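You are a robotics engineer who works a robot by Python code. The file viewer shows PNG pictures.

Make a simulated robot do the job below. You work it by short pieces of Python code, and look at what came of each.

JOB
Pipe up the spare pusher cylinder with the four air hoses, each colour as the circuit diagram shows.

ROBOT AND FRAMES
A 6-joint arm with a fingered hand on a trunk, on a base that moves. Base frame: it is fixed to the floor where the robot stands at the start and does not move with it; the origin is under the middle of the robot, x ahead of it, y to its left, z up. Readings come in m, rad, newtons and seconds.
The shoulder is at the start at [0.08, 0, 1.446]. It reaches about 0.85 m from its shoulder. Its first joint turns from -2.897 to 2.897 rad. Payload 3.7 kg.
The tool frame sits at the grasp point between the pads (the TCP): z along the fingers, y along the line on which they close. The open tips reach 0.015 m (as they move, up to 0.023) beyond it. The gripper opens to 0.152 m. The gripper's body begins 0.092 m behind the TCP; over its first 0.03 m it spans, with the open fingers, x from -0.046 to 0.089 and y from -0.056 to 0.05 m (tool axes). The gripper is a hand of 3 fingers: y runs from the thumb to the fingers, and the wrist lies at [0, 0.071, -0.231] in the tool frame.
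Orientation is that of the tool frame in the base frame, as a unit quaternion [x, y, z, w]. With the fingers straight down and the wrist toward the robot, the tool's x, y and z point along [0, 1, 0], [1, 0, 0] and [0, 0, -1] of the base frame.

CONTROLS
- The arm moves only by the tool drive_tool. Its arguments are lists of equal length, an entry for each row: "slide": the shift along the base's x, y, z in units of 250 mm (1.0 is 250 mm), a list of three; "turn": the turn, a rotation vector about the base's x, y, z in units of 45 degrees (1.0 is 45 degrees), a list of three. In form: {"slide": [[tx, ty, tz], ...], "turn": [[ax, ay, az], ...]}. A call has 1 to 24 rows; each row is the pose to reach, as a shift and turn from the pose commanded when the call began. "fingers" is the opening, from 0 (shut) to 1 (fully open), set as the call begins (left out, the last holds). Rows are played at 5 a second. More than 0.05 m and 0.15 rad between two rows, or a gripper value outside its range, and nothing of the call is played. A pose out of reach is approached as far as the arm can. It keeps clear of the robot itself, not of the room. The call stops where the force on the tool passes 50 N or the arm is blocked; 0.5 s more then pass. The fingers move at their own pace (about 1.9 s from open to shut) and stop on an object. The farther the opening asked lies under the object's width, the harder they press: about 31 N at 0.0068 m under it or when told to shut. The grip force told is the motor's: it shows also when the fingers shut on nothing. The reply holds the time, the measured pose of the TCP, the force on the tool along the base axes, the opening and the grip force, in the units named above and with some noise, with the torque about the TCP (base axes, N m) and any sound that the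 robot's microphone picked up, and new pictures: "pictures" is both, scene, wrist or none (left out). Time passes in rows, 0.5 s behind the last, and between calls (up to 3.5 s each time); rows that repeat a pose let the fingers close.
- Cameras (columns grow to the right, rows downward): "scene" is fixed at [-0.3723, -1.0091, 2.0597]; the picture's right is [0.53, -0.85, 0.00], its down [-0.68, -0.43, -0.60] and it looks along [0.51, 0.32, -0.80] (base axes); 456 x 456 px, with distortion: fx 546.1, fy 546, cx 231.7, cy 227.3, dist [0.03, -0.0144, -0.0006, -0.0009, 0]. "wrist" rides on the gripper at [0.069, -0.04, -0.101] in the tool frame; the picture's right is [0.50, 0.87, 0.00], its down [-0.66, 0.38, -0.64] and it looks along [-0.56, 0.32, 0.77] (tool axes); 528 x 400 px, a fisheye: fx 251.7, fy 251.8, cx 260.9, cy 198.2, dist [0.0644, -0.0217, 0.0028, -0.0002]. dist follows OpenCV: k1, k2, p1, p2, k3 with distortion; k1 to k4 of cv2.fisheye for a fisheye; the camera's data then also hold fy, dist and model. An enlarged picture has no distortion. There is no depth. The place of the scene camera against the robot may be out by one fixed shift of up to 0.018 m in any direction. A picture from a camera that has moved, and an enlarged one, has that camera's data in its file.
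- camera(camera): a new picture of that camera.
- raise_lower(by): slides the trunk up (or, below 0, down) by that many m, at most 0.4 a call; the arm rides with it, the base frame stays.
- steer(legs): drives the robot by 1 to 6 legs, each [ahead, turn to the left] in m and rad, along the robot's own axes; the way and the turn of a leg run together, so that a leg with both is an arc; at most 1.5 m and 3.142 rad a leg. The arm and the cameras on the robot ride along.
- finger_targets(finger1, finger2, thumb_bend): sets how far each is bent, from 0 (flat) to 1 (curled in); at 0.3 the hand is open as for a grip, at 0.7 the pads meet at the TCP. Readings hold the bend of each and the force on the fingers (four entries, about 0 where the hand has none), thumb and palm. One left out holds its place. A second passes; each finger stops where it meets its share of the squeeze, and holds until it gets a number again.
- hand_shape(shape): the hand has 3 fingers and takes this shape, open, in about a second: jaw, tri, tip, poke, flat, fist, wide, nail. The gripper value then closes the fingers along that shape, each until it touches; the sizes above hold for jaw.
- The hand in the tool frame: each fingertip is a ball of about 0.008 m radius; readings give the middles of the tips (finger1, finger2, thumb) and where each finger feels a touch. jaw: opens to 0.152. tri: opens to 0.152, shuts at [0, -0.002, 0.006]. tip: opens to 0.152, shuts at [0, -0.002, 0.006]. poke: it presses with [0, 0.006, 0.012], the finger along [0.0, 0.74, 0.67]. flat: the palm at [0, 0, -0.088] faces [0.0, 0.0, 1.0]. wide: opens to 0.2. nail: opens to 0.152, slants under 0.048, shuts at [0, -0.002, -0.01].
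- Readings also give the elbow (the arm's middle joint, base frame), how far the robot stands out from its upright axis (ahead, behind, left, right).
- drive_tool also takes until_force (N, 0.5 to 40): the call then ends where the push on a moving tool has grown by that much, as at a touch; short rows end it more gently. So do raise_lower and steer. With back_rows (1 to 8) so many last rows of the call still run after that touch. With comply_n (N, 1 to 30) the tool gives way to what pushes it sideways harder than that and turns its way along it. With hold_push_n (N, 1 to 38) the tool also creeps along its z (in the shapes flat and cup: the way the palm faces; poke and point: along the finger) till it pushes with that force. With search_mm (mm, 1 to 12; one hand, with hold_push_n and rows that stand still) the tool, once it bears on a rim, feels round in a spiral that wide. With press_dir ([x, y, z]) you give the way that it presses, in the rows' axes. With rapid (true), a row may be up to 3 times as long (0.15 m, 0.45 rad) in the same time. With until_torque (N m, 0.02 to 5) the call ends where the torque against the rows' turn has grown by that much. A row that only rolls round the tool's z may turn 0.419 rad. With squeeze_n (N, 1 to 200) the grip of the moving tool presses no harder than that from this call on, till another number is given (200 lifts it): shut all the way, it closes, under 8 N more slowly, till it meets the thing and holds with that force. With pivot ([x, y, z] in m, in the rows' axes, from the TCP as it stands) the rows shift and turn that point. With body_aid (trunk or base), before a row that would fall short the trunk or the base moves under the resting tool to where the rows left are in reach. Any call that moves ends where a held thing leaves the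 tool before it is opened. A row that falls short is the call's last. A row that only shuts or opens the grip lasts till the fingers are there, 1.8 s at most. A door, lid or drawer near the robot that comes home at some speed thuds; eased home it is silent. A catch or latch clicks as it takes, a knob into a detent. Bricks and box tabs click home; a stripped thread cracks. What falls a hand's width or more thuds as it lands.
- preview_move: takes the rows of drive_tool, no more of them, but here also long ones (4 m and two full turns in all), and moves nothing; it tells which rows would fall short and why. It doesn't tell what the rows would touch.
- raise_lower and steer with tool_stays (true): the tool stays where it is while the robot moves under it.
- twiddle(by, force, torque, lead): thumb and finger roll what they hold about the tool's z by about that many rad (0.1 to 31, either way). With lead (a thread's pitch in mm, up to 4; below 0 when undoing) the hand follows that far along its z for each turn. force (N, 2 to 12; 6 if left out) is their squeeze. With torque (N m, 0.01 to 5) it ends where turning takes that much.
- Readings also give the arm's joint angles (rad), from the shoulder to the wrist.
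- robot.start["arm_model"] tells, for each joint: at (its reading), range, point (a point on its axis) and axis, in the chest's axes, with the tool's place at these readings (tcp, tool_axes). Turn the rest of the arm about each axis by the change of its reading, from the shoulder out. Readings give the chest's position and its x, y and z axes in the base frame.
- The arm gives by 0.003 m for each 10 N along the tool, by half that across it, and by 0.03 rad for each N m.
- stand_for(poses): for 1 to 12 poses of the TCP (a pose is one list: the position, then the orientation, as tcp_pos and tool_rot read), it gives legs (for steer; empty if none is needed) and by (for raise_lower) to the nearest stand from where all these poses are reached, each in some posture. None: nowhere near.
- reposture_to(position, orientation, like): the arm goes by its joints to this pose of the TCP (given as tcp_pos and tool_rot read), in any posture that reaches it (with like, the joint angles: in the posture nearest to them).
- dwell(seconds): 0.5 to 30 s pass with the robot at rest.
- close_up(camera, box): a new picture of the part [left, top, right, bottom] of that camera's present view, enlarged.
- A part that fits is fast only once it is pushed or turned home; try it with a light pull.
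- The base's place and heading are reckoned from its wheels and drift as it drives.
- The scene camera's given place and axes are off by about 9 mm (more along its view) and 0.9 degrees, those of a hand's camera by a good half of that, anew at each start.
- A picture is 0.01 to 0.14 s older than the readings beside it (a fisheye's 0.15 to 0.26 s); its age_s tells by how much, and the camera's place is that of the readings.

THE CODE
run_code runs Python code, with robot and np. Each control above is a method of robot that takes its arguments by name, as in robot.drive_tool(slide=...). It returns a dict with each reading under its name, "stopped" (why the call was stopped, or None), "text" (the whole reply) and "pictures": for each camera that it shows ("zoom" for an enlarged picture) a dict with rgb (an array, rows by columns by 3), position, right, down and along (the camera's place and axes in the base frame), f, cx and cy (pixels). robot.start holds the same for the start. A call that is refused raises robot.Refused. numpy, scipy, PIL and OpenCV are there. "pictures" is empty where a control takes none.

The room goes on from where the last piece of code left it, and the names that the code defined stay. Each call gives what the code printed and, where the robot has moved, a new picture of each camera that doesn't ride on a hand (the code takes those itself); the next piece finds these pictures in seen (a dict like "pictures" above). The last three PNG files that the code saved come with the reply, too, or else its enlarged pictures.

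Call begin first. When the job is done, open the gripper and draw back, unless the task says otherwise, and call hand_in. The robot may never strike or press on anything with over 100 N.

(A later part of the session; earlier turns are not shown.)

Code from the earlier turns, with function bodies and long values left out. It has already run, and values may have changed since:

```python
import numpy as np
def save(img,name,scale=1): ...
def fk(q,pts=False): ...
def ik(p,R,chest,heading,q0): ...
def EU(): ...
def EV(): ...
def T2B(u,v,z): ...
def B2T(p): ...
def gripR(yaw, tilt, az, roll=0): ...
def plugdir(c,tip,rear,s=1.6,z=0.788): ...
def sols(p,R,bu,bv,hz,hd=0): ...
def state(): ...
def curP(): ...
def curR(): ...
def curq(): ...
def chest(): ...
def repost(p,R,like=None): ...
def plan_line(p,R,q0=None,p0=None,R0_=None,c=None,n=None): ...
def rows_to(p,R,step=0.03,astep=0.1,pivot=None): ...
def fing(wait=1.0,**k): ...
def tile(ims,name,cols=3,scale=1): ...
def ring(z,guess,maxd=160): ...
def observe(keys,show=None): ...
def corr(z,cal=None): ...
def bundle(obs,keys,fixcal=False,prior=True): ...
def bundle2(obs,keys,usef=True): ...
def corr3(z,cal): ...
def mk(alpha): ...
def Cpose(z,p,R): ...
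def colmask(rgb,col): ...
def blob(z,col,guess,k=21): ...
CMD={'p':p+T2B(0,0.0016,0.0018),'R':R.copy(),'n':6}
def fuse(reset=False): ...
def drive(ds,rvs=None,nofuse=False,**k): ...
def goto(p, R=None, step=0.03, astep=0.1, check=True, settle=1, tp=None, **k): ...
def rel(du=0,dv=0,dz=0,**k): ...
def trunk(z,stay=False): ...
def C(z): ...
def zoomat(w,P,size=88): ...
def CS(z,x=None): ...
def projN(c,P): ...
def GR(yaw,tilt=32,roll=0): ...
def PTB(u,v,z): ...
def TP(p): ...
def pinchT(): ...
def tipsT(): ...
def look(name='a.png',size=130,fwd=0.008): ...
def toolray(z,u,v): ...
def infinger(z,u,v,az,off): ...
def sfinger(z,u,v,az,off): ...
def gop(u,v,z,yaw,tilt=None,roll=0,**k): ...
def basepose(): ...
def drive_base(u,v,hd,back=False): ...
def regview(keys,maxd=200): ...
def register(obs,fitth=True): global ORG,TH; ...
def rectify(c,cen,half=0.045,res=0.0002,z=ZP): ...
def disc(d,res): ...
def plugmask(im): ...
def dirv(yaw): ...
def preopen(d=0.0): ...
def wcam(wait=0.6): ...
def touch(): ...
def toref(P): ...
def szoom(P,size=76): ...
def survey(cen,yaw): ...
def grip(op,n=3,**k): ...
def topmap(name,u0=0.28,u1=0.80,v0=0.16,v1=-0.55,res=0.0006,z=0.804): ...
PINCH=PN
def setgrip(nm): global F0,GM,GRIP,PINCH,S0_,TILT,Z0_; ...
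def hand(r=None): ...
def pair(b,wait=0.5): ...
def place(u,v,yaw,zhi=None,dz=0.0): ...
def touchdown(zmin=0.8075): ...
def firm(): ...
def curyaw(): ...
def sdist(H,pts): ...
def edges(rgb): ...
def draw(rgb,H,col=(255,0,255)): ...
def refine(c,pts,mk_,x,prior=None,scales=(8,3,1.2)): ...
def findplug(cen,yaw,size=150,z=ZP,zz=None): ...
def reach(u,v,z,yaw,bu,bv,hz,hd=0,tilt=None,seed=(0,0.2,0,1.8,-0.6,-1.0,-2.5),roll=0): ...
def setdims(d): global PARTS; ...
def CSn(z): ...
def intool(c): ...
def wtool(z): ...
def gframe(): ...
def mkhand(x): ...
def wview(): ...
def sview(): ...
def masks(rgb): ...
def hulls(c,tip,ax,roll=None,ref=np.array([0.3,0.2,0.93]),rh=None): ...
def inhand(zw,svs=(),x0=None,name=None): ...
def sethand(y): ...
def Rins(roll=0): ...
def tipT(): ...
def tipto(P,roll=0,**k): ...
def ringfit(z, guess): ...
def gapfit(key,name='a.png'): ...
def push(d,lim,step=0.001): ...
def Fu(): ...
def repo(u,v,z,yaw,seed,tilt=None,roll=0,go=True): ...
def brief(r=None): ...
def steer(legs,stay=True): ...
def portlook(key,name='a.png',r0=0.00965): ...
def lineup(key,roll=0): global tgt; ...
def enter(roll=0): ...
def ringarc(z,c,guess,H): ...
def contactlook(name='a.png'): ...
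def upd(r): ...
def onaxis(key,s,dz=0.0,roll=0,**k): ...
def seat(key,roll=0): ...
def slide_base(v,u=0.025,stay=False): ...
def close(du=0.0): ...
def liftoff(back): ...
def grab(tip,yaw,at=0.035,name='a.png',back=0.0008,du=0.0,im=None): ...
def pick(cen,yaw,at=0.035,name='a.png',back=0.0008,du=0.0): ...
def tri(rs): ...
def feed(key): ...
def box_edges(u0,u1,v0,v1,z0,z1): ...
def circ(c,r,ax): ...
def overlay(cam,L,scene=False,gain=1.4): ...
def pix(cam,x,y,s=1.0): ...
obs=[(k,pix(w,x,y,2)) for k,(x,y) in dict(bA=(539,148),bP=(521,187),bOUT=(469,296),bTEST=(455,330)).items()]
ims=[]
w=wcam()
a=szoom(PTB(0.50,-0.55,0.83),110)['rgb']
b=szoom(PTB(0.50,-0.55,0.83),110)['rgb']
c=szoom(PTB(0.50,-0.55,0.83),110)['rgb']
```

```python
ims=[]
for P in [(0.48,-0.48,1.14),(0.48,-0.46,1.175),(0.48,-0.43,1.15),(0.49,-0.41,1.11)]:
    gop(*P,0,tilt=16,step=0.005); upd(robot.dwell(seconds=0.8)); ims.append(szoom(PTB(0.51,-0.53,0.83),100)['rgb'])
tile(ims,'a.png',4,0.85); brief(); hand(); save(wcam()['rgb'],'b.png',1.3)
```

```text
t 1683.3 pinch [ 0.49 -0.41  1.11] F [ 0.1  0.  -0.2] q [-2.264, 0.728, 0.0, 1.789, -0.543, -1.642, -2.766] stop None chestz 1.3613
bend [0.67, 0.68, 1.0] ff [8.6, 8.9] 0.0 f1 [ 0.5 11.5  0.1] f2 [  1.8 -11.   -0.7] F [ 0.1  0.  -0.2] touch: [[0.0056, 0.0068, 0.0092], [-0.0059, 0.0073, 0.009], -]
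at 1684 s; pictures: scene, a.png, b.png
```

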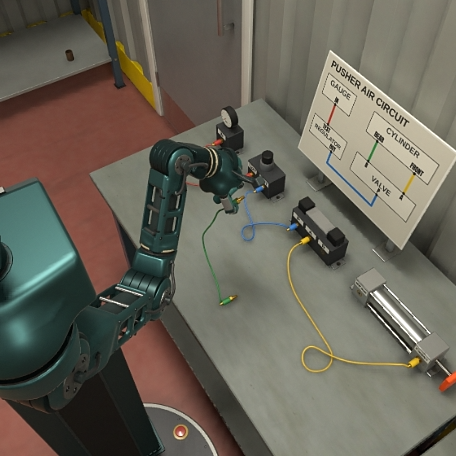

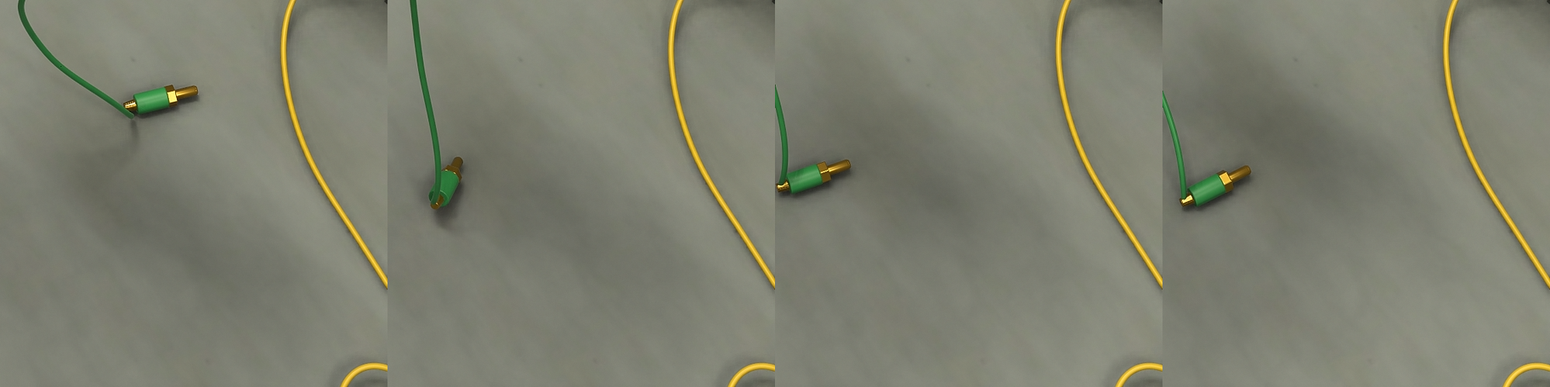

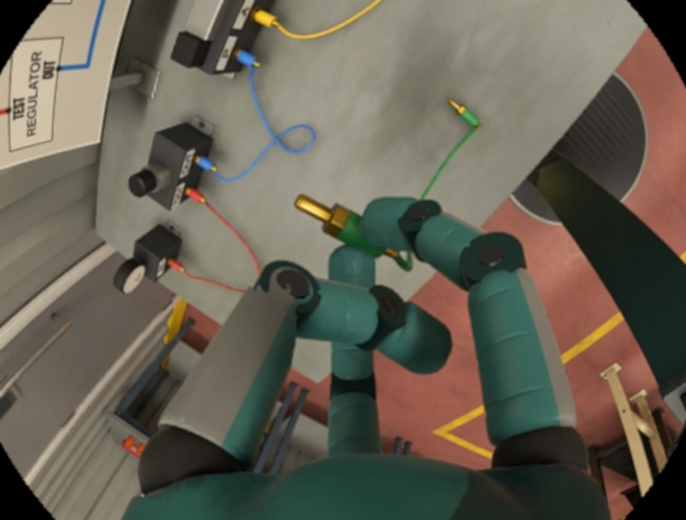

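```python
TILT=30
ims=[]
gop(0.57,-0.42,1.09,0,tilt=24,step=0.006); r=upd(robot.raise_lower(by=-0.05,until_force=8)); fuse(True)
ims.append(szoom(PTB(0.50,-0.46,0.83),110)['rgb'])
p=pinchT(); gop(0.635,-0.46,p[2]-0.02,0,tilt=30,step=0.006); r=upd(robot.raise_lower(by=-0.07,until_force=8)); fuse(True); brief()
ims.append(szoom(PTB(0.50,-0.46,0.83),110)['rgb'])
zw=wview(); y=inhand(zw,name='b.png'); sethand(y)
w=wcam(); tile(ims+[w['rgb']],'a.png',3,1.0); hand()
```

```text
>>> heard: thud
t 1698.2 pinch [ 0.6346 -0.461   0.9726] F [-0.3 -0.1 -0.5] q [-2.059, 0.73, 0.0, 1.422, -0.515, -1.033, -2.69] stop None chestz 1.2632
in hand: tip fwd 36.5 right 2.2 up 16.3  yaw(right) 4.0 pitch(up) 11.2 [-0.    0.04 18.41 -0.  ] [196]
bend [0.71, 0.72, 1.0] ff [0.0, 0.0] 0.0 f1 [ 3.8  5.8 -2.3] f2 [ 5.2 -5.5 -2.9] F [ 0.3 -0.2  0.2] None
at 1699 s; pictures: scene, b.png, a.png
```

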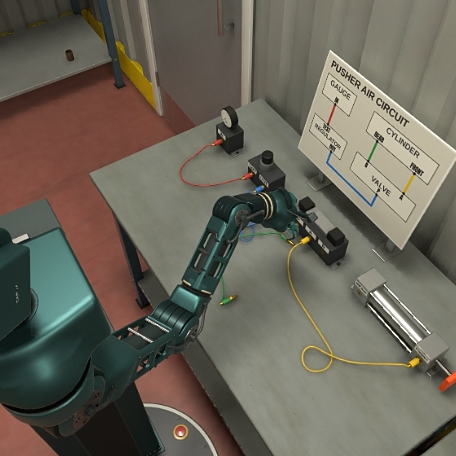

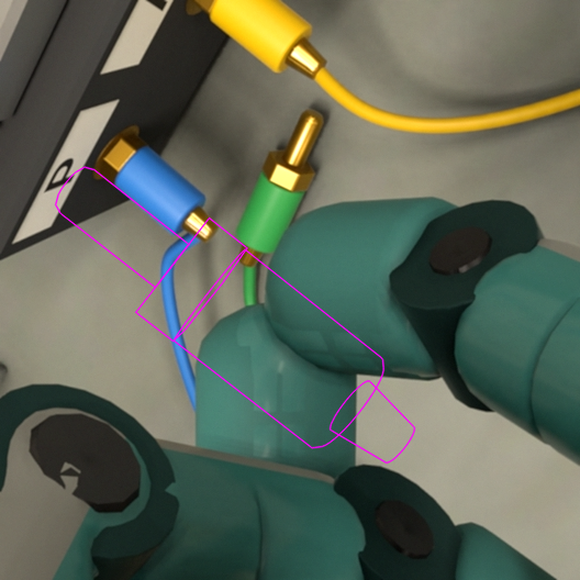

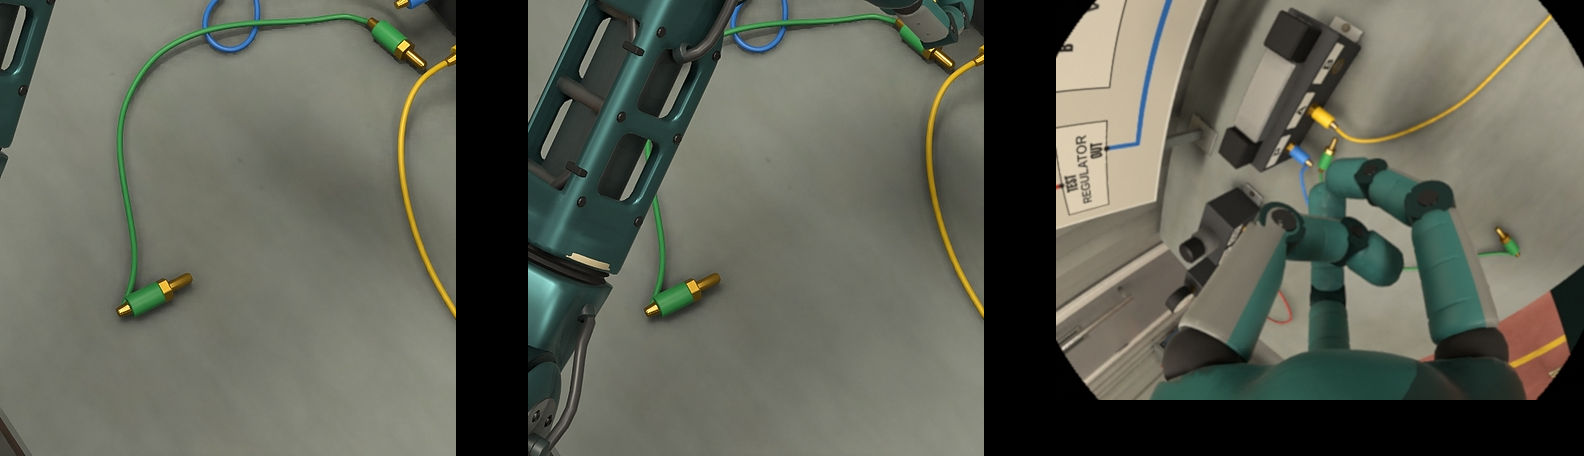

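```python
drive([[0,0,0]],nofuse=True,squeeze_n=30); pair(0.61); hand()
steer([[-0.10,0]],stay=False)
gop(0.52,-0.40,0.97,-10,step=0.015); brief()
w=wcam(); z1=zoomat(w,PTB(0.66,-0.39,0.81),130); z2=zoomat(w,PTB(0.44,-0.44,0.81),150)
tile([w['rgb'],z1['rgb'],z2['rgb']],'b.png',3,1.0)
topmap('a.png',0.30,0.78,-0.15,-0.80,0.0007)
```

```text
bend [0.61, 0.61, 1.0] ff [0.1, 0.0] 0.1 f1 [-4.5 22.3 -0.1] f2 [ -5.  -22.1  -0.4] F [0.2 0.  0.2] None
t 1703.1 pinch [ 0.6375 -0.3626  0.971 ] F [0.2 0.  0.2] q [-2.059, 0.73, 0.0, 1.422, -0.515, -1.033, -2.69] stop None chestz 1.2629
base [  0.029  -0.505 -91.502]
t 1705.5 pinch [ 0.5195 -0.4005  0.9706] F [0.2 0.  0.2] q [-2.173, 0.471, 0.0, 1.936, -0.716, -1.365, -2.651] stop None chestz 1.2631
at 1706 s; pictures: scene, b.png, a.png
```

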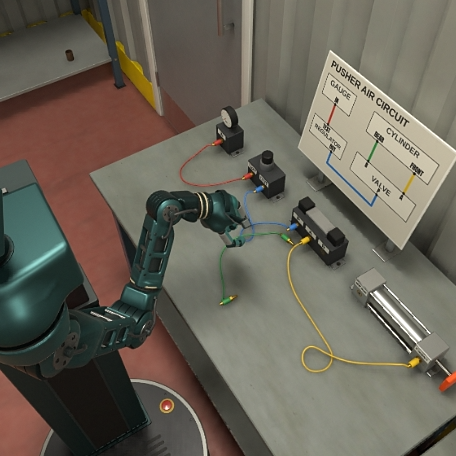

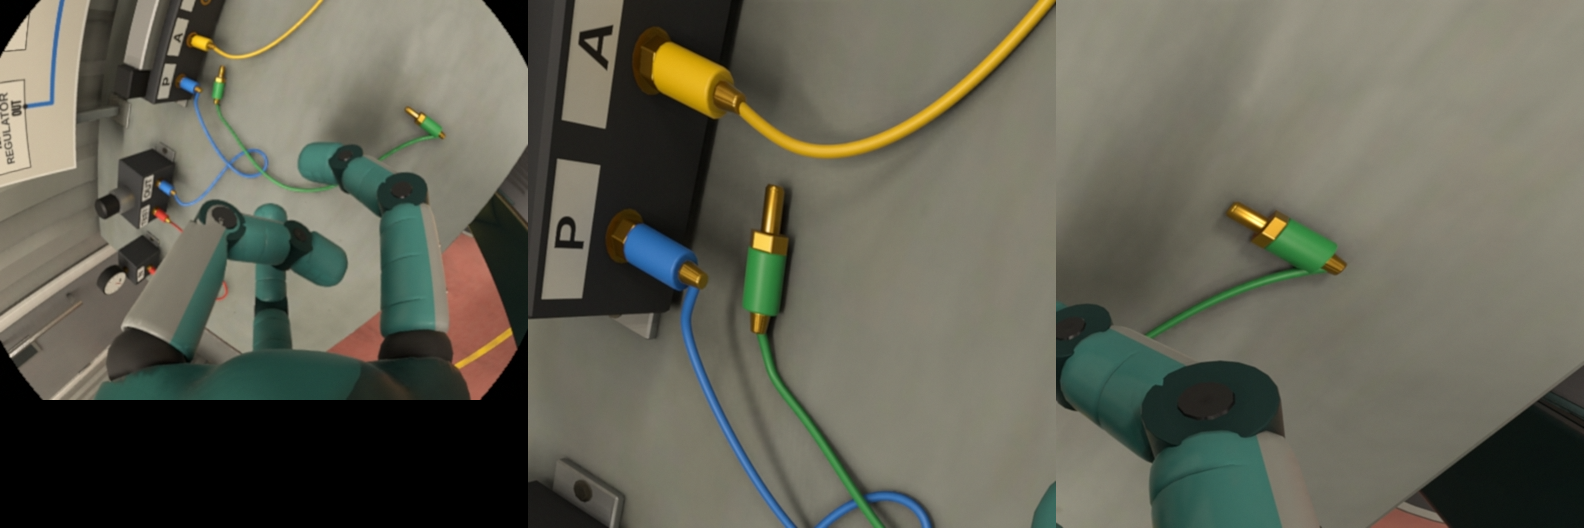

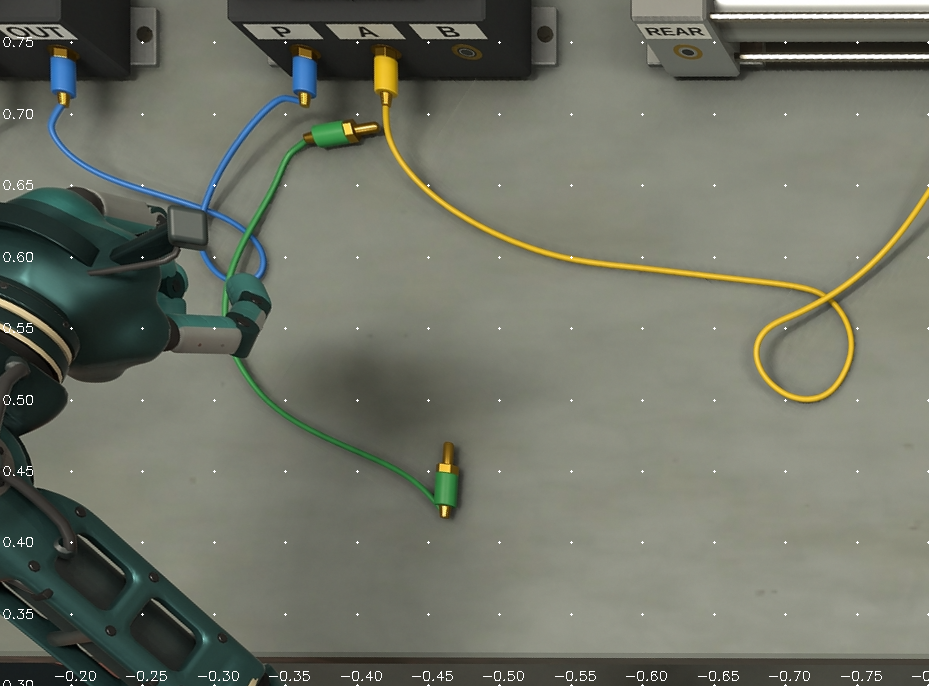

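```python
pair(0.61)
tip,yaw,im=survey(np.array([0.444,-0.463]),-3); brief()
pair(0.632)
g=tip-dirv(yaw)*0.006
gop(g[0],g[1],0.835,yaw,step=0.006); tip,yaw,im=findplug(tip-dirv(yaw)*0.026,yaw) if False else (tip,yaw,im)
a=look('a.png',200)['rgb']; tile([im,a],'a.png',2,1.2)
```

```text
plug tip [ 470.9 -471.7] yaw -4.0 score 1660 inliers 260
t 1709.7 pinch [ 0.416  -0.4616  0.8456] F [ 0.3 -0.2  0.2] q [-2.136, -0.073, 0.0, 2.169, -0.656, -1.045, -2.545] stop None chestz 1.2619
at 1714 s; pictures: scene, a.png
```

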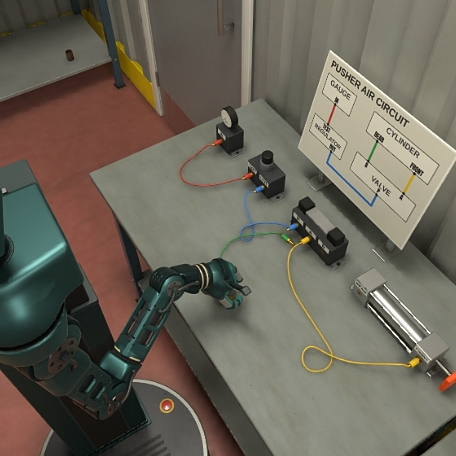

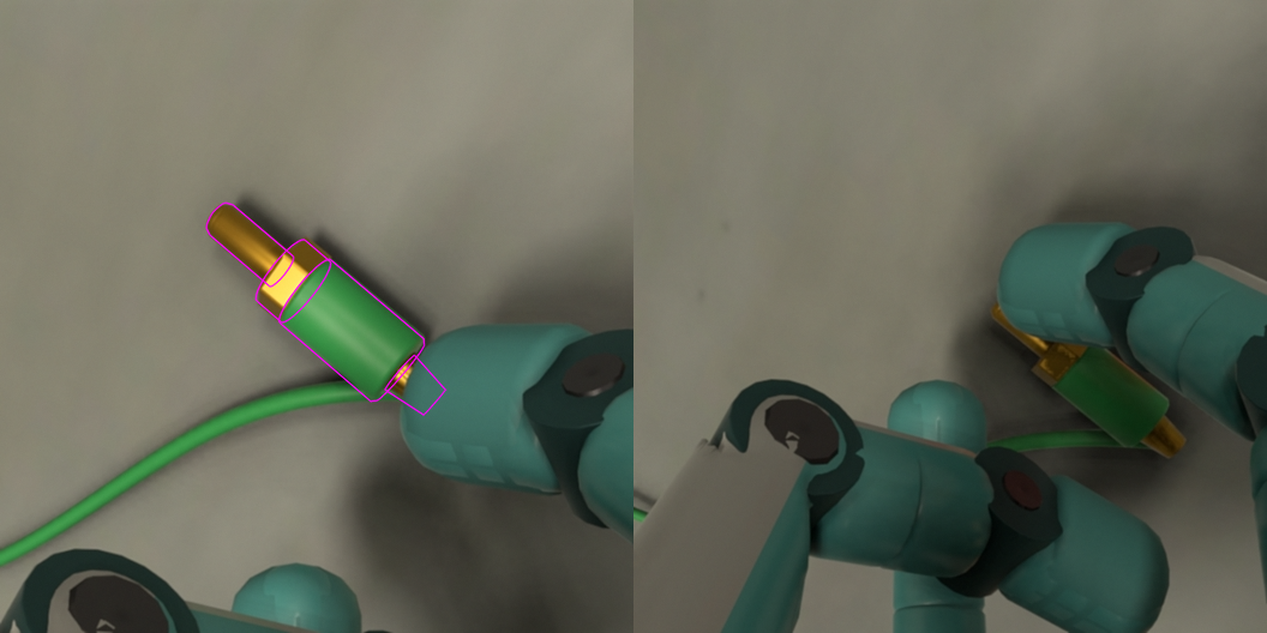

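```python
gop(g[0],g[1],0.824,yaw,step=0.004,until_force=3); gop(g[0],g[1],0.814,yaw,step=0.002,until_force=2.5); touchdown(); liftoff(0.001); state(); hand()
a=look('a.png',170)['rgb']
z0=CMD['p'][2]; p=TP(CMD['p']+CMD['R']@PINCH)
g2=tip-dirv(yaw)*0.020; gop(g2[0],g2[1],p[2],yaw,step=0.0015,nofuse=True,until_force=2.5); state(); hand(); b=look('a.png',170)['rgb']
g2=tip-dirv(yaw)*0.031; gop(g2[0],g2[1],p[2],yaw,step=0.001,nofuse=True,until_force=2.5); state(); hand(); c=look('a.png',170)['rgb']
tile([a,b,c],'a.png',3,1.0)
t3,y3,im=findplug(tip-dirv(yaw)*0.026,yaw); save(im,'b.png'); brief()
```

```text
bend [0.63, 0.63, 1.0] ff [2.1, 0.4] 0.0 f1 [-3.2 19.7  0. ] f2 [ -2.8 -18.1  -0.1] F [-0.3 -0.5  2.5] touch: [[0.0156, 0.0139, 0.016], [-0.0145, 0.0139, 0.0168], -]
down at [ 0.4649 -0.4712  0.8107]
bend [0.63, 0.63, 1.0] ff [0.9, 0.0] 0.1 f1 [-3.2 19.7  0. ] f2 [ -3.8 -19.5   0.2] F [-0.5  0.3  1.5] touch: [[0.015, 0.0156, 0.0155], -, -]
bend [0.63, 0.63, 1.0] ff [0.0, 0.2] 0.1 f1 [-3.3 18.7 -0.1] f2 [ -3.8 -19.5   0.2] F [-0.  -0.1  0.6] None
bend [0.63, 0.63, 1.0] ff [0.0, 0.0] 0.1 f1 [-3.3 18.7 -0.1] f2 [ -3.8 -19.5   0.2] F [ 0.2  0.3 -0.4] None
plug tip [ 465.6 -472.1] yaw -5.1 score 2115 inliers 356
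t 1731.1 pinch [ 0.44   -0.4695  0.8117] F [ 0.1 -0.3 -0.1] q [-2.07, -0.049, 0.0, 2.004, -0.667, -0.908, -2.484] stop None chestz 1.2619
at 1731 s; pictures: scene, a.png, b.png
```

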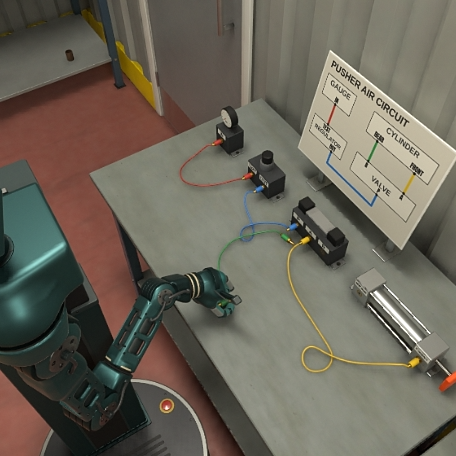

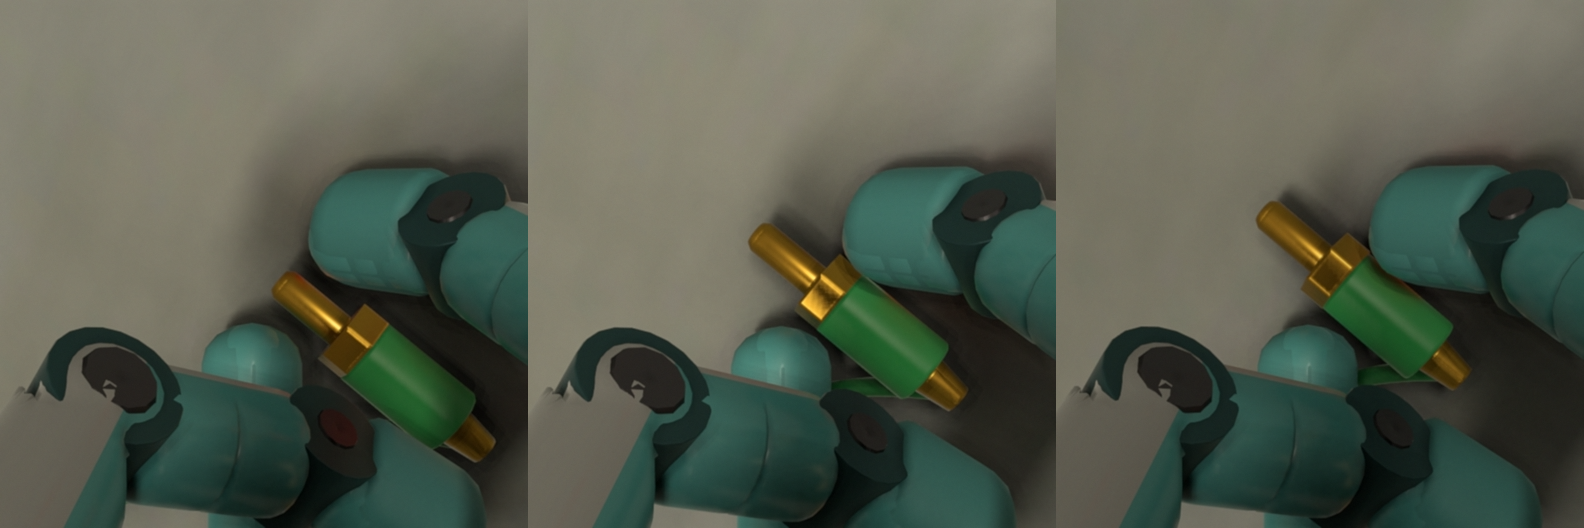

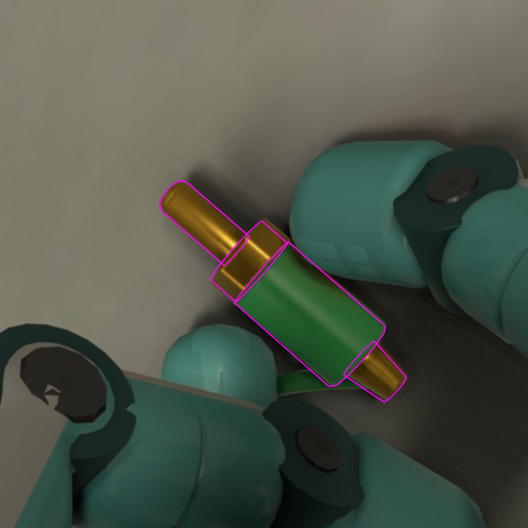

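```python
ims=[]
for i in range(3):
    pp=TP(CMD['p']+CMD['R']@PINCH); at=(t3-pp[:2])@dirv(y3); lat=np.cross(dirv(y3),pp[:2]-t3)
    print('at %.1f lat %.1f'%(at*1000,lat*1000))
    if at>0.0325: break
    g2=t3-dirv(y3)*min(0.0345,at+0.007)+dirv(y3+90)*0.001
    gop(g2[0],g2[1],p[2],yaw,step=0.001,nofuse=True,until_force=2.5); state(); hand()
    t3,y3,im=findplug(t3-dirv(y3)*0.026,y3); ims.append(im)
tile(ims,'a.png',3); brief()
```

```text
at 25.8 lat 0.3
bend [0.63, 0.63, 1.0] ff [0.0, 0.1] 0.0 f1 [-3.3 18.7 -0.1] f2 [ -3.8 -19.5   0.2] F [0.1 0.1 0.4] None
plug tip [ 456.3 -469.7] yaw -6.8 score 2166 inliers 348
at 23.2 lat -1.3
bend [0.63, 0.63, 1.0] ff [0.0, 0.0] 0.1 f1 [-3.3 18.7 -0.1] f2 [ -3.8 -19.5   0.2] F [0.1 0.2 0.5] None
plug tip [ 451.6 -468.5] yaw -8.0 score 2166 inliers 392
at 25.4 lat -0.2
bend [0.63, 0.63, 1.0] ff [0.1, 0.2] 0.1 f1 [-3.6 18.5  0.3] f2 [ -3.8 -19.5   0.2] F [ 0.2 -0.2  0.7] None
plug tip [ 444.4 -467.5] yaw -9.7 score 2224 inliers 376
t 1740.6 pinch [ 0.4196 -0.463   0.8117] F [ 0.  -0.1  0.5] q [-2.128, -0.093, 0.0, 2.047, -0.719, -0.942, -2.431] stop None chestz 1.2619
at 1741 s; pictures: scene, a.png
```

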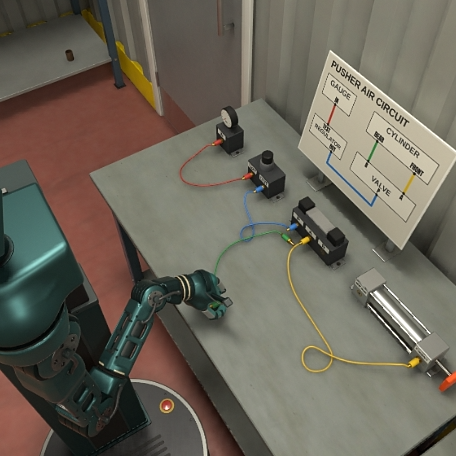

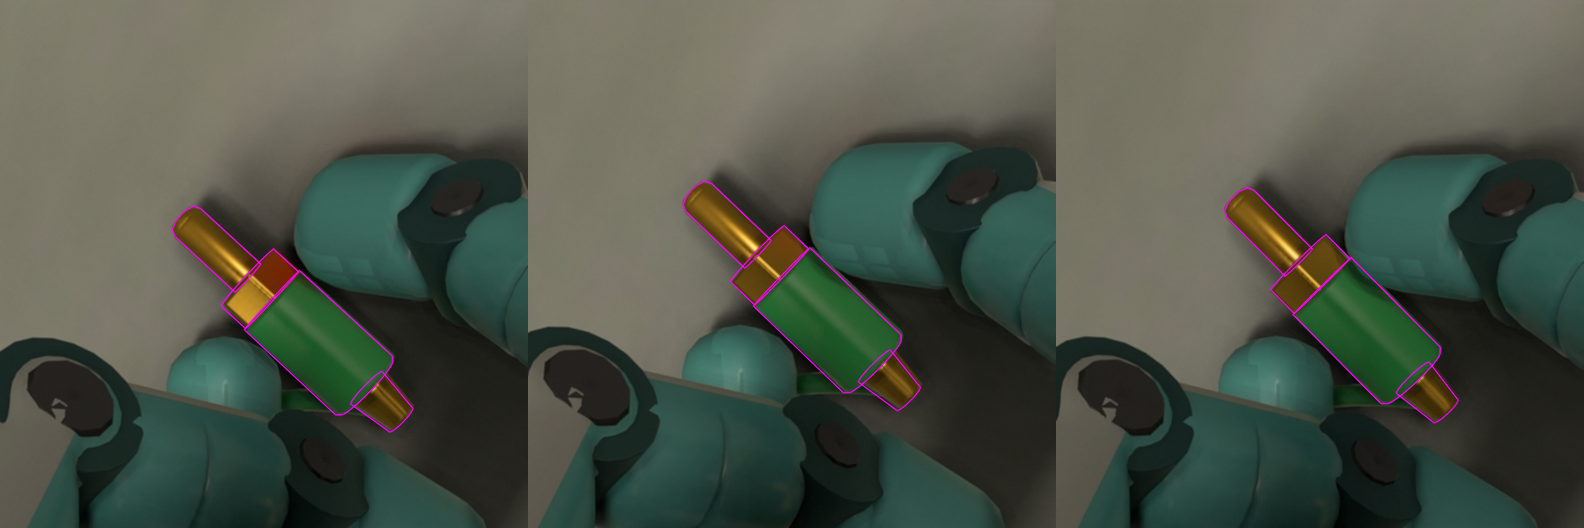

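```python
pair(0.648); rel(du=-0.0025,nofuse=True,step=0.001); state(); hand()
a=look('a.png',160)['rgb']
ok=close(); b=look('a.png',160)['rgb']; print(ok)
if ok:
    rel(dz=0.01,step=0.004); firm(); zw=wview(); y=inhand(zw,name='b.png'); sethand(y)
tile([a,b],'a.png',2); brief()
```

```text
bend [0.64, 0.64, 1.0] ff [0.0, 0.0] 0.0 f1 [-2.9 17.5 -0.6] f2 [ -2.3 -17.4  -0.8] F [-0.1  0.1 -0. ] None
bend [0.66, 0.67, 1.0] ff [0.9, 1.0] 0.1 f1 [-0.3 14.5 -1.5] f2 [  0.2 -12.9  -0.1] F [ 0.5 -0.3  0. ] touch: [[0.0071, 0.0077, 0.0086], [-0.0069, 0.0093, 0.0071], -]
bend [0.66, 0.67, 1.0] ff [3.1, 3.6] 0.0 f1 [-0.3 14.7  1.3] f2 [  0.8 -11.9   1. ] F [-1.1  0.3  2.3] touch: [[0.0081, 0.0077, 0.0088], [-0.0062, 0.0077, 0.0091], -]
bend [0.66, 0.67, 1.0] ff [2.2, 2.4] 0.1 f1 [-0.3 14.7  1.3] f2 [  0.8 -11.9   1. ] F [ 0.6 -0.2  0.4] touch: [[0.0078, 0.0073, 0.0101], [-0.0055, 0.0084, 0.0085], -]
True
bend [0.68, 0.68, 1.0] ff [10.9, 11.5] 0.0 f1 [ 2.1 11.3  1.9] f2 [  2.1 -10.    0. ] F [-0.2 -0.1 -0.6] touch: [[0.0064, 0.009, 0.0129], [-0.0051, 0.0092, 0.0137], -]
in hand: tip fwd 28.7 right -0.3 up -8.0  yaw(right) -2.6 pitch(up) -3.0 [-0.03 -0.16 52.04 -0.04] [421]
t 1755.5 pinch [ 0.417  -0.463   0.8298] F [-0.1 -0.1  0.3] q [-2.135, -0.084, 0.0, 2.11, -0.696, -1.0, -2.48] stop None chestz 1.2619
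at 1756 s; pictures: scene, b.png, a.png
```

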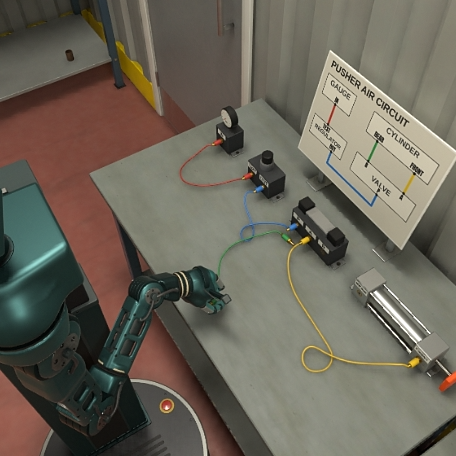

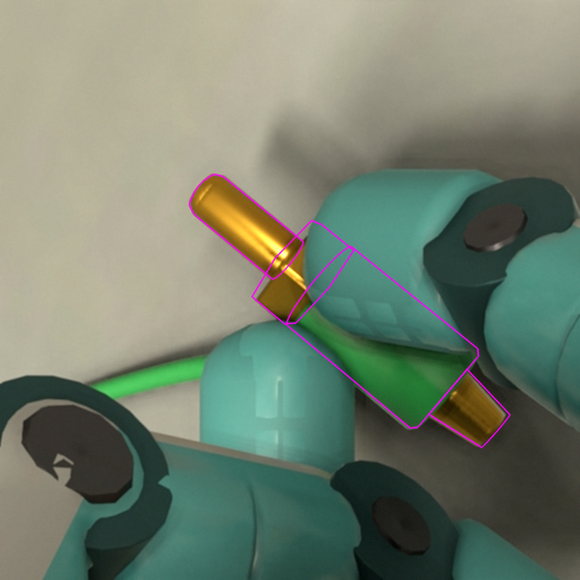

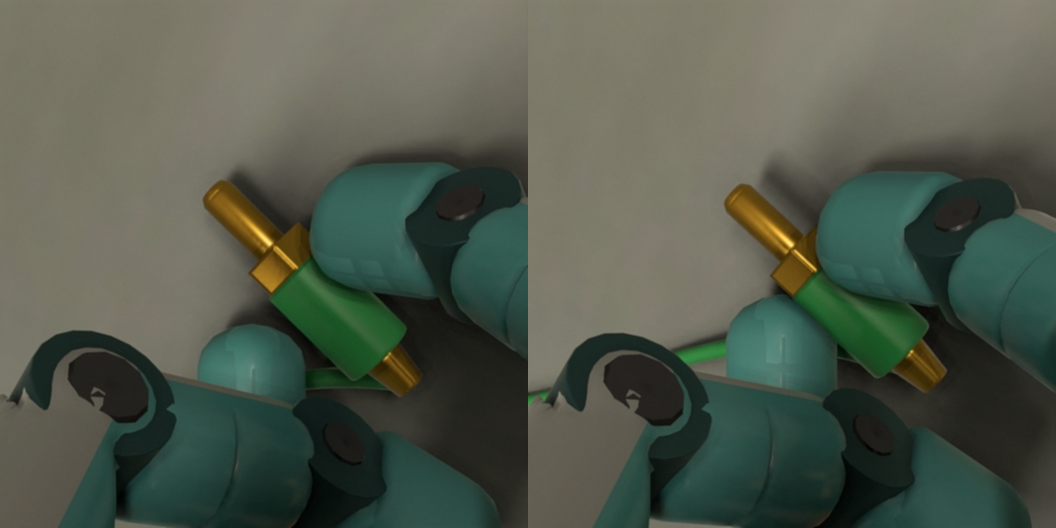

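```python
gop(0.455,-0.58,0.832,-45,step=0.006,astep=0.05); state(); hand(); brief()
a=look('a.png',200)['rgb']; s=szoom(PTB(0.55,-0.48,0.82),120)['rgb']; tile([a,s,wcam()['rgb']],'a.png',3)
for P,hz in [((0.395,-0.45,1.08,-10),1.30),((0.395,-0.45,1.08,-40),1.30),((0.395,-0.45,1.08,-40),1.42),((0.395,-0.45,1.08,-20),1.42),((0.395,-0.45,1.08,-20),1.47)]:
    print(P,hz,reach(*P,0.029,-0.585,hz,-91.5,seed=curq()))
```

```text
bend [0.68, 0.68, 1.0] ff [11.1, 11.6] 0.0 f1 [ 2.1 11.3  1.9] f2 [  2.1 -10.    0. ] F [-0.2  0.  -0.7] touch: [[0.0071, 0.0094, 0.0137], [-0.0058, 0.0096, 0.0144], -]
t 1760.7 pinch [ 0.4549 -0.5801  0.8321] F [-0.2  0.  -0.7] q [-1.979, 0.127, 0.0, 1.871, -1.075, -1.374, -2.122] stop None chestz 1.2619
(0.395, -0.45, 1.08, -10) 1.3 [-2.49  0.5   2.3  -0.99 -1.74 -2.84] e=0.000 el=1.02
(0.395, -0.45, 1.08, -40) 1.3 [-2.54  0.65  1.94 -1.44 -1.9  -2.55] e=0.000 el=1.05
(0.395, -0.45, 1.08, -40) 1.42 [-2.54  0.42  1.79 -1.33 -1.83 -2.17] e=0.000 el=1.12
(0.395, -0.45, 1.08, -20) 1.42 [-2.52  0.28  2.04 -1.12 -1.6  -2.36] e=0.000 el=1.10
(0.395, -0.45, 1.08, -20) 1.47 [-2.52  0.2   1.93 -1.12 -1.52 -2.2 ] e=0.000 el=1.14
at 1762 s; pictures: scene, a.png
```

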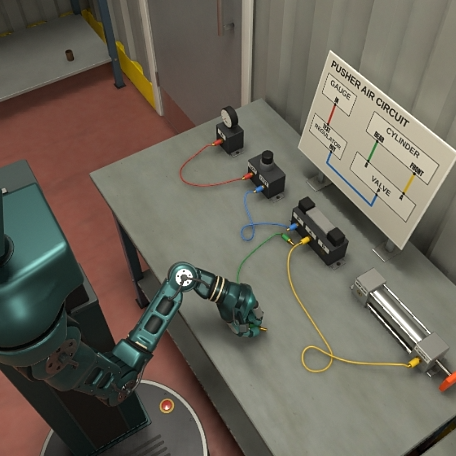

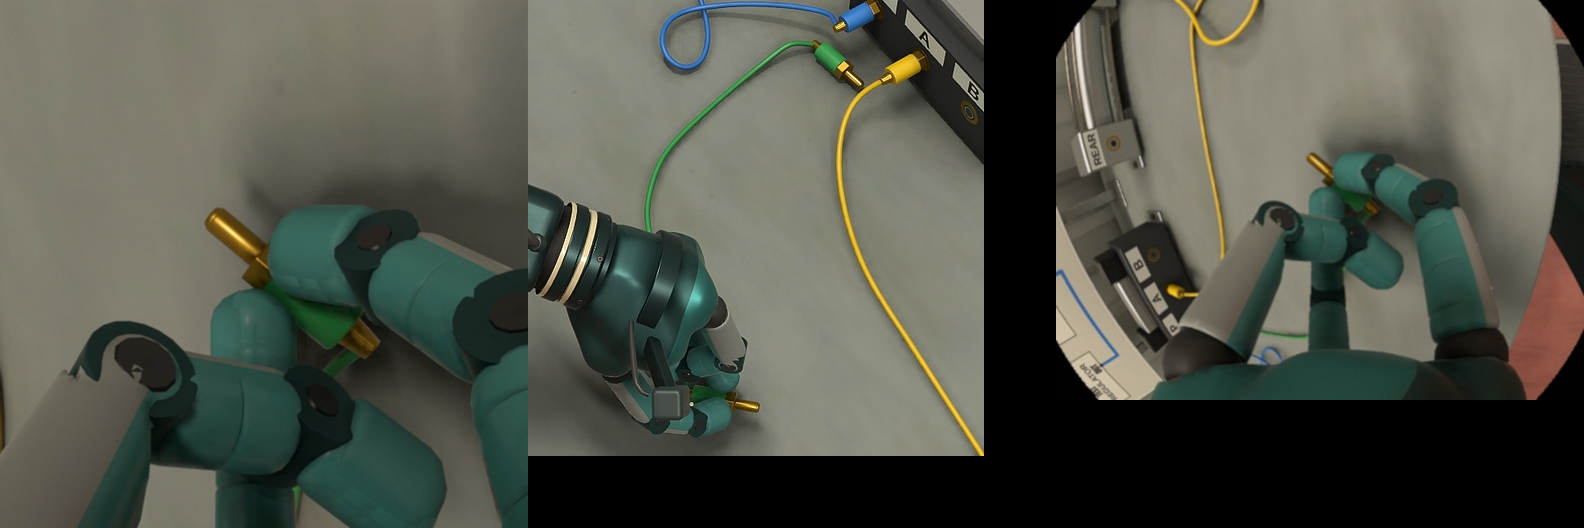

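```python
gop(0.455,-0.58,0.820,-45,step=0.004); gop(0.455,-0.58,0.8135,-45,step=0.001,until_force=2.5); state(); hand()
drive([[0,0,0]],nofuse=True,squeeze_n=16); pair(0.635,0.5); hand()
pp=TP(CMD['p']+CMD['R']@PINCH)
t3,y3,im=findplug(pp[:2]+dirv(-43)*0.003,-43); ims=[im]
g2=t3-dirv(y3)*0.034
gop(g2[0],g2[1],0.8135,y3,step=0.001,until_force=2.5); touchdown(); liftoff(0.0006); state(); hand()
t3,y3,im=findplug(t3-dirv(y3)*0.026,y3); ims.append(im)
pp=TP(CMD['p']+CMD['R']@PINCH); print('at',(t3-pp[:2])@dirv(y3),'lat',np.cross(dirv(y3),pp[:2]-t3),pp)
tile(ims,'a.png',2)
```

```text
STOPPED stopped in row 8: the force on the tool changed by as much as was asked; the commanded pose now lies on the row's line, as far along as the tool got
bend [0.68, 0.68, 1.0] ff [11.3, 11.4] 0.1 f1 [ 2.2 10.8 -0.4] f2 [  2.1 -10.    0. ] F [-0.   0.1  0.7] touch: [[0.0068, 0.009, 0.0128], [-0.0061, 0.0097, 0.0134], -]
bend [0.63, 0.63, 1.0] ff [0.0, 0.0] 0.0 f1 [-3.4 19.6 -0.3] f2 [ -3.1 -18.7  -0.1] F [0.  0.6 0.1] None
plug tip [ 475.1 -599.3] yaw -45.6 score 2391 inliers 355
bend [0.63, 0.63, 1.0] ff [1.2, 1.5] 0.0 f1 [-3.9 18.4  0.6] f2 [ -3.5 -18.4  -0.3] F [ 0.3 -0.3  2.6] touch: [[0.0147, 0.0148, 0.0153], [-0.0144, 0.0134, 0.0157], -]
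down at [ 0.4518 -0.5757  0.812 ]
bend [0.63, 0.63, 1.0] ff [0.0, 0.1] 0.1 f1 [-3.  18.4 -1.3] f2 [ -3.  -18.4  -0.1] F [-0.   0.1  0.6] None
plug tip [ 475.4 -600.1] yaw -45.6 score 2361 inliers 347
at 0.03394493635645911 lat 0.00017483076891695523 [ 0.4518 -0.5757  0.8126]
at 1774 s; pictures: scene, a.png
```

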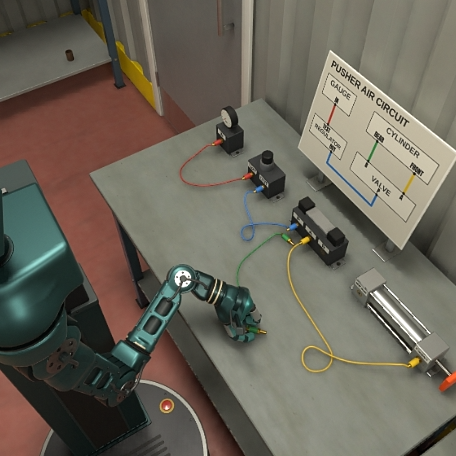

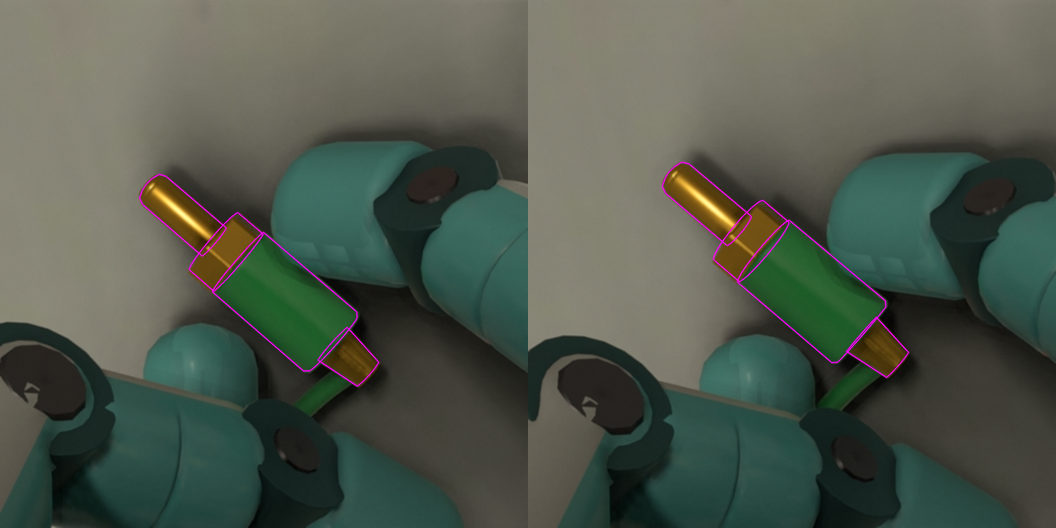

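```python
pair(0.652); touchdown(); liftoff(0.0003)
ok=close(); print(ok)
if ok:
    rel(dz=0.012,step=0.004); firm(); zw=wview(); y=inhand(zw,name='b.png'); sethand(y)
brief()
for su,sv in [(0.029,-0.35),(0.029,-0.25),(0.029,-0.45)]:
  for P,hz in [((0.41,-0.45,1.09,-60),1.36),((0.41,-0.45,1.09,-45),1.36),((0.41,-0.45,1.09,-60),1.30)]:
    print(sv,P,hz,reach(*P,su,sv,hz,-91.5,seed=curq()))
```

```text
bend [0.65, 0.65, 1.0] ff [1.9, 0.9] 0.0 f1 [-1.  14.9  0.1] f2 [ -0.  -15.2   0.2] F [0.  0.4 2.5] touch: [[0.0114, 0.0114, 0.0147], [-0.0097, 0.0107, 0.0141], -]
down at [ 0.4518 -0.5757  0.811 ]
bend [0.65, 0.66, 1.0] ff [3.8, 2.4] 0.0 f1 [-0.3 15.1  1.2] f2 [  0.9 -12.1   1.3] F [-0.2  0.5  2.4] touch: [[0.0084, 0.0097, 0.0124], [-0.0065, 0.0076, 0.0082], -]
bend [0.66, 0.66, 1.0] ff [9.0, 4.6] 0.0 f1 [-0.4 13.   1.7] f2 [  0.9 -12.1   1.3] F [-1.2  0.9  4. ] touch: [[0.0086, 0.0104, 0.0131], [-0.0071, 0.0083, 0.0092], -]
bend [0.64, 0.67, 1.0] ff [3.8, 3.8] 0.0 f1 [-0.9 14.9  2.8] f2 [  1.  -11.3   1.4] F [ 0.3  0.1 -0.3] touch: [[0.0078, 0.009, 0.0092], [-0.0048, 0.0068, 0.0083], -]
True
bend [0.65, 0.69, 1.0] ff [11.7, 12.0] 0.0 f1 [ 0.7 15.2  2.5] f2 [ 3.4 -9.4 -0.6] F [ 0.4 -0.2  0.4] touch: [[0.0088, 0.0087, 0.009], [-0.0035, 0.0069, 0.0062], -]
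in hand: tip fwd 36.8 right 3.2 up -4.6  yaw(right) 1.8 pitch(up) -1.8 [-0.04 -0.21 10.15 -0.09] [442]
t 1788.2 pinch [ 0.4516 -0.5754  0.831 ] F [-0.1  0.1  0.3] q [-2.002, 0.133, 0.0, 1.859, -1.096, -1.403, -2.1] stop None chestz 1.2619
-0.35 (0.41, -0.45, 1.09, -60) 1.36 [-2.01  0.38  2.22 -1.29 -1.81 -2.59] e=0.000 el=1.06
-0.35 (0.41, -0.45, 1.09, -45) 1.36 [-1.97  0.3   2.39 -1.05 -1.71 -2.72] e=0.000 el=1.04
-0.35 (0.41, -0.45, 1.09, -60) 1.3 [-2.01  0.55  2.27 -1.35 -1.87 -2.8 ] e=0.000 el=1.03
-0.25 (0.41, -0.45, 1.09, -60) 1.36 [-1.7   0.33  2.32 -1.04 -1.69 -2.7 ] e=0.000 el=1.05
-0.25 (0.41, -0.45, 1.09, -45) 1.36 [-1.6   0.26  2.46 -0.73 -1.61 -2.84] e=0.000 el=1.04
-0.25 (0.41, -0.45, 1.09, -60) 1.3 [-1.7   0.51  2.37 -1.08 -1.8  -2.9 ] e=0.000 el=1.02
-0.45 (0.41, -0.45, 1.09, -60) 1.36 [-2.25  0.49  2.01 -1.46 -1.93 -2.46] e=0.000 el=1.07
-0.45 (0.41, -0.45, 1.09, -45) 1.36 [-2.26  0.4   2.2  -1.28 -1.8  -2.58] e=0.000 el=1.06
-0.45 (0.41, -0.45, 1.09, -60) 1.3 [-2.25  0.63  2.06 -1.53 -1.94 -2.65] e=0.000 el=1.04
at 1788 s; pictures: scene, b.png
```

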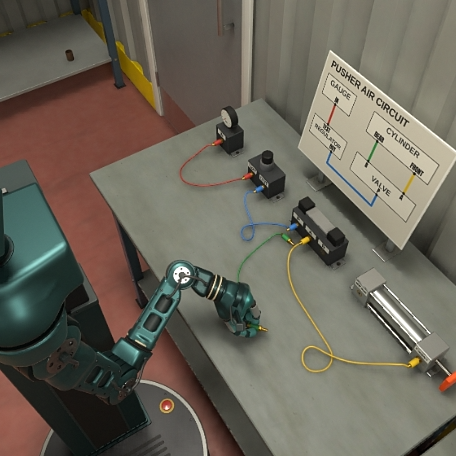

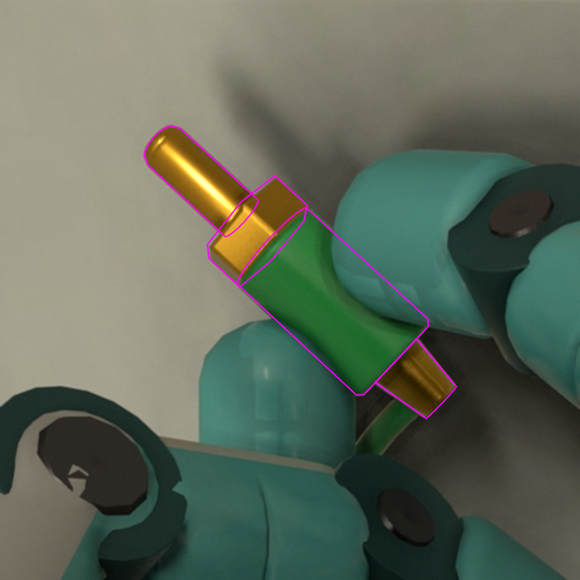

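```python
gop(0.46,-0.53,0.88,-55,step=0.008)
steer([[-0.19,0]],stay=True); hand()
gop(0.435,-0.455,0.92,-58,step=0.008); trunk(1.36); brief()
ims=[szoom(PTB(0.60,-0.41,0.82),100)['rgb']]
for P in [(0.415,-0.455,1.05),(0.41,-0.455,1.08)]:
    gop(*P,-58,step=0.003); upd(robot.dwell(seconds=0.5)); ims.append(szoom(PTB(0.60,-0.41,0.82),100)['rgb'])
hand(); brief(); w=wcam(); tile(ims,'a.png',3); save(w['rgb'],'b.png',1.4)
```

```text
t 1795.0 pinch [ 0.4588 -0.5362  0.8797] F [-0.1  0.1  0.3] q [-1.609, 0.182, 0.0, 1.993, -0.927, -1.325, -2.365] stop None chestz 1.2632
base [  0.027  -0.32  -91.273]
bend [0.65, 0.69, 1.0] ff [11.1, 11.4] 0.0 f1 [ 0.4 13.9  1.3] f2 [ 3.4 -9.4 -0.6] F [-0.1  0.1  0.3] touch: [[0.0089, 0.009, 0.0083], [-0.0038, 0.0067, 0.0071], -]
t 1799.7 pinch [ 0.4347 -0.4553  1.0177] F [-0.1  0.1  0.3] q [-1.874, 0.237, 0.0, 2.089, -1.126, -1.616, -2.368] stop None chestz 1.3592
bend [0.65, 0.7, 1.0] ff [10.9, 11.1] 0.0 f1 [ 0.4 13.9  1.3] f2 [ 3.4 -9.4 -0.6] F [ 0.1  0.1 -0.4] touch: [[0.0086, 0.009, 0.0088], [-0.0038, 0.0072, 0.0069], -]
t 1806.3 pinch [ 0.4107 -0.4548  1.0798] F [ 0.1  0.1 -0.4] q [-1.894, 0.319, 0.0, 2.279, -1.168, -1.74, -2.611] stop None chestz 1.3591
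at 1807 s; pictures: scene, a.png, b.png
```

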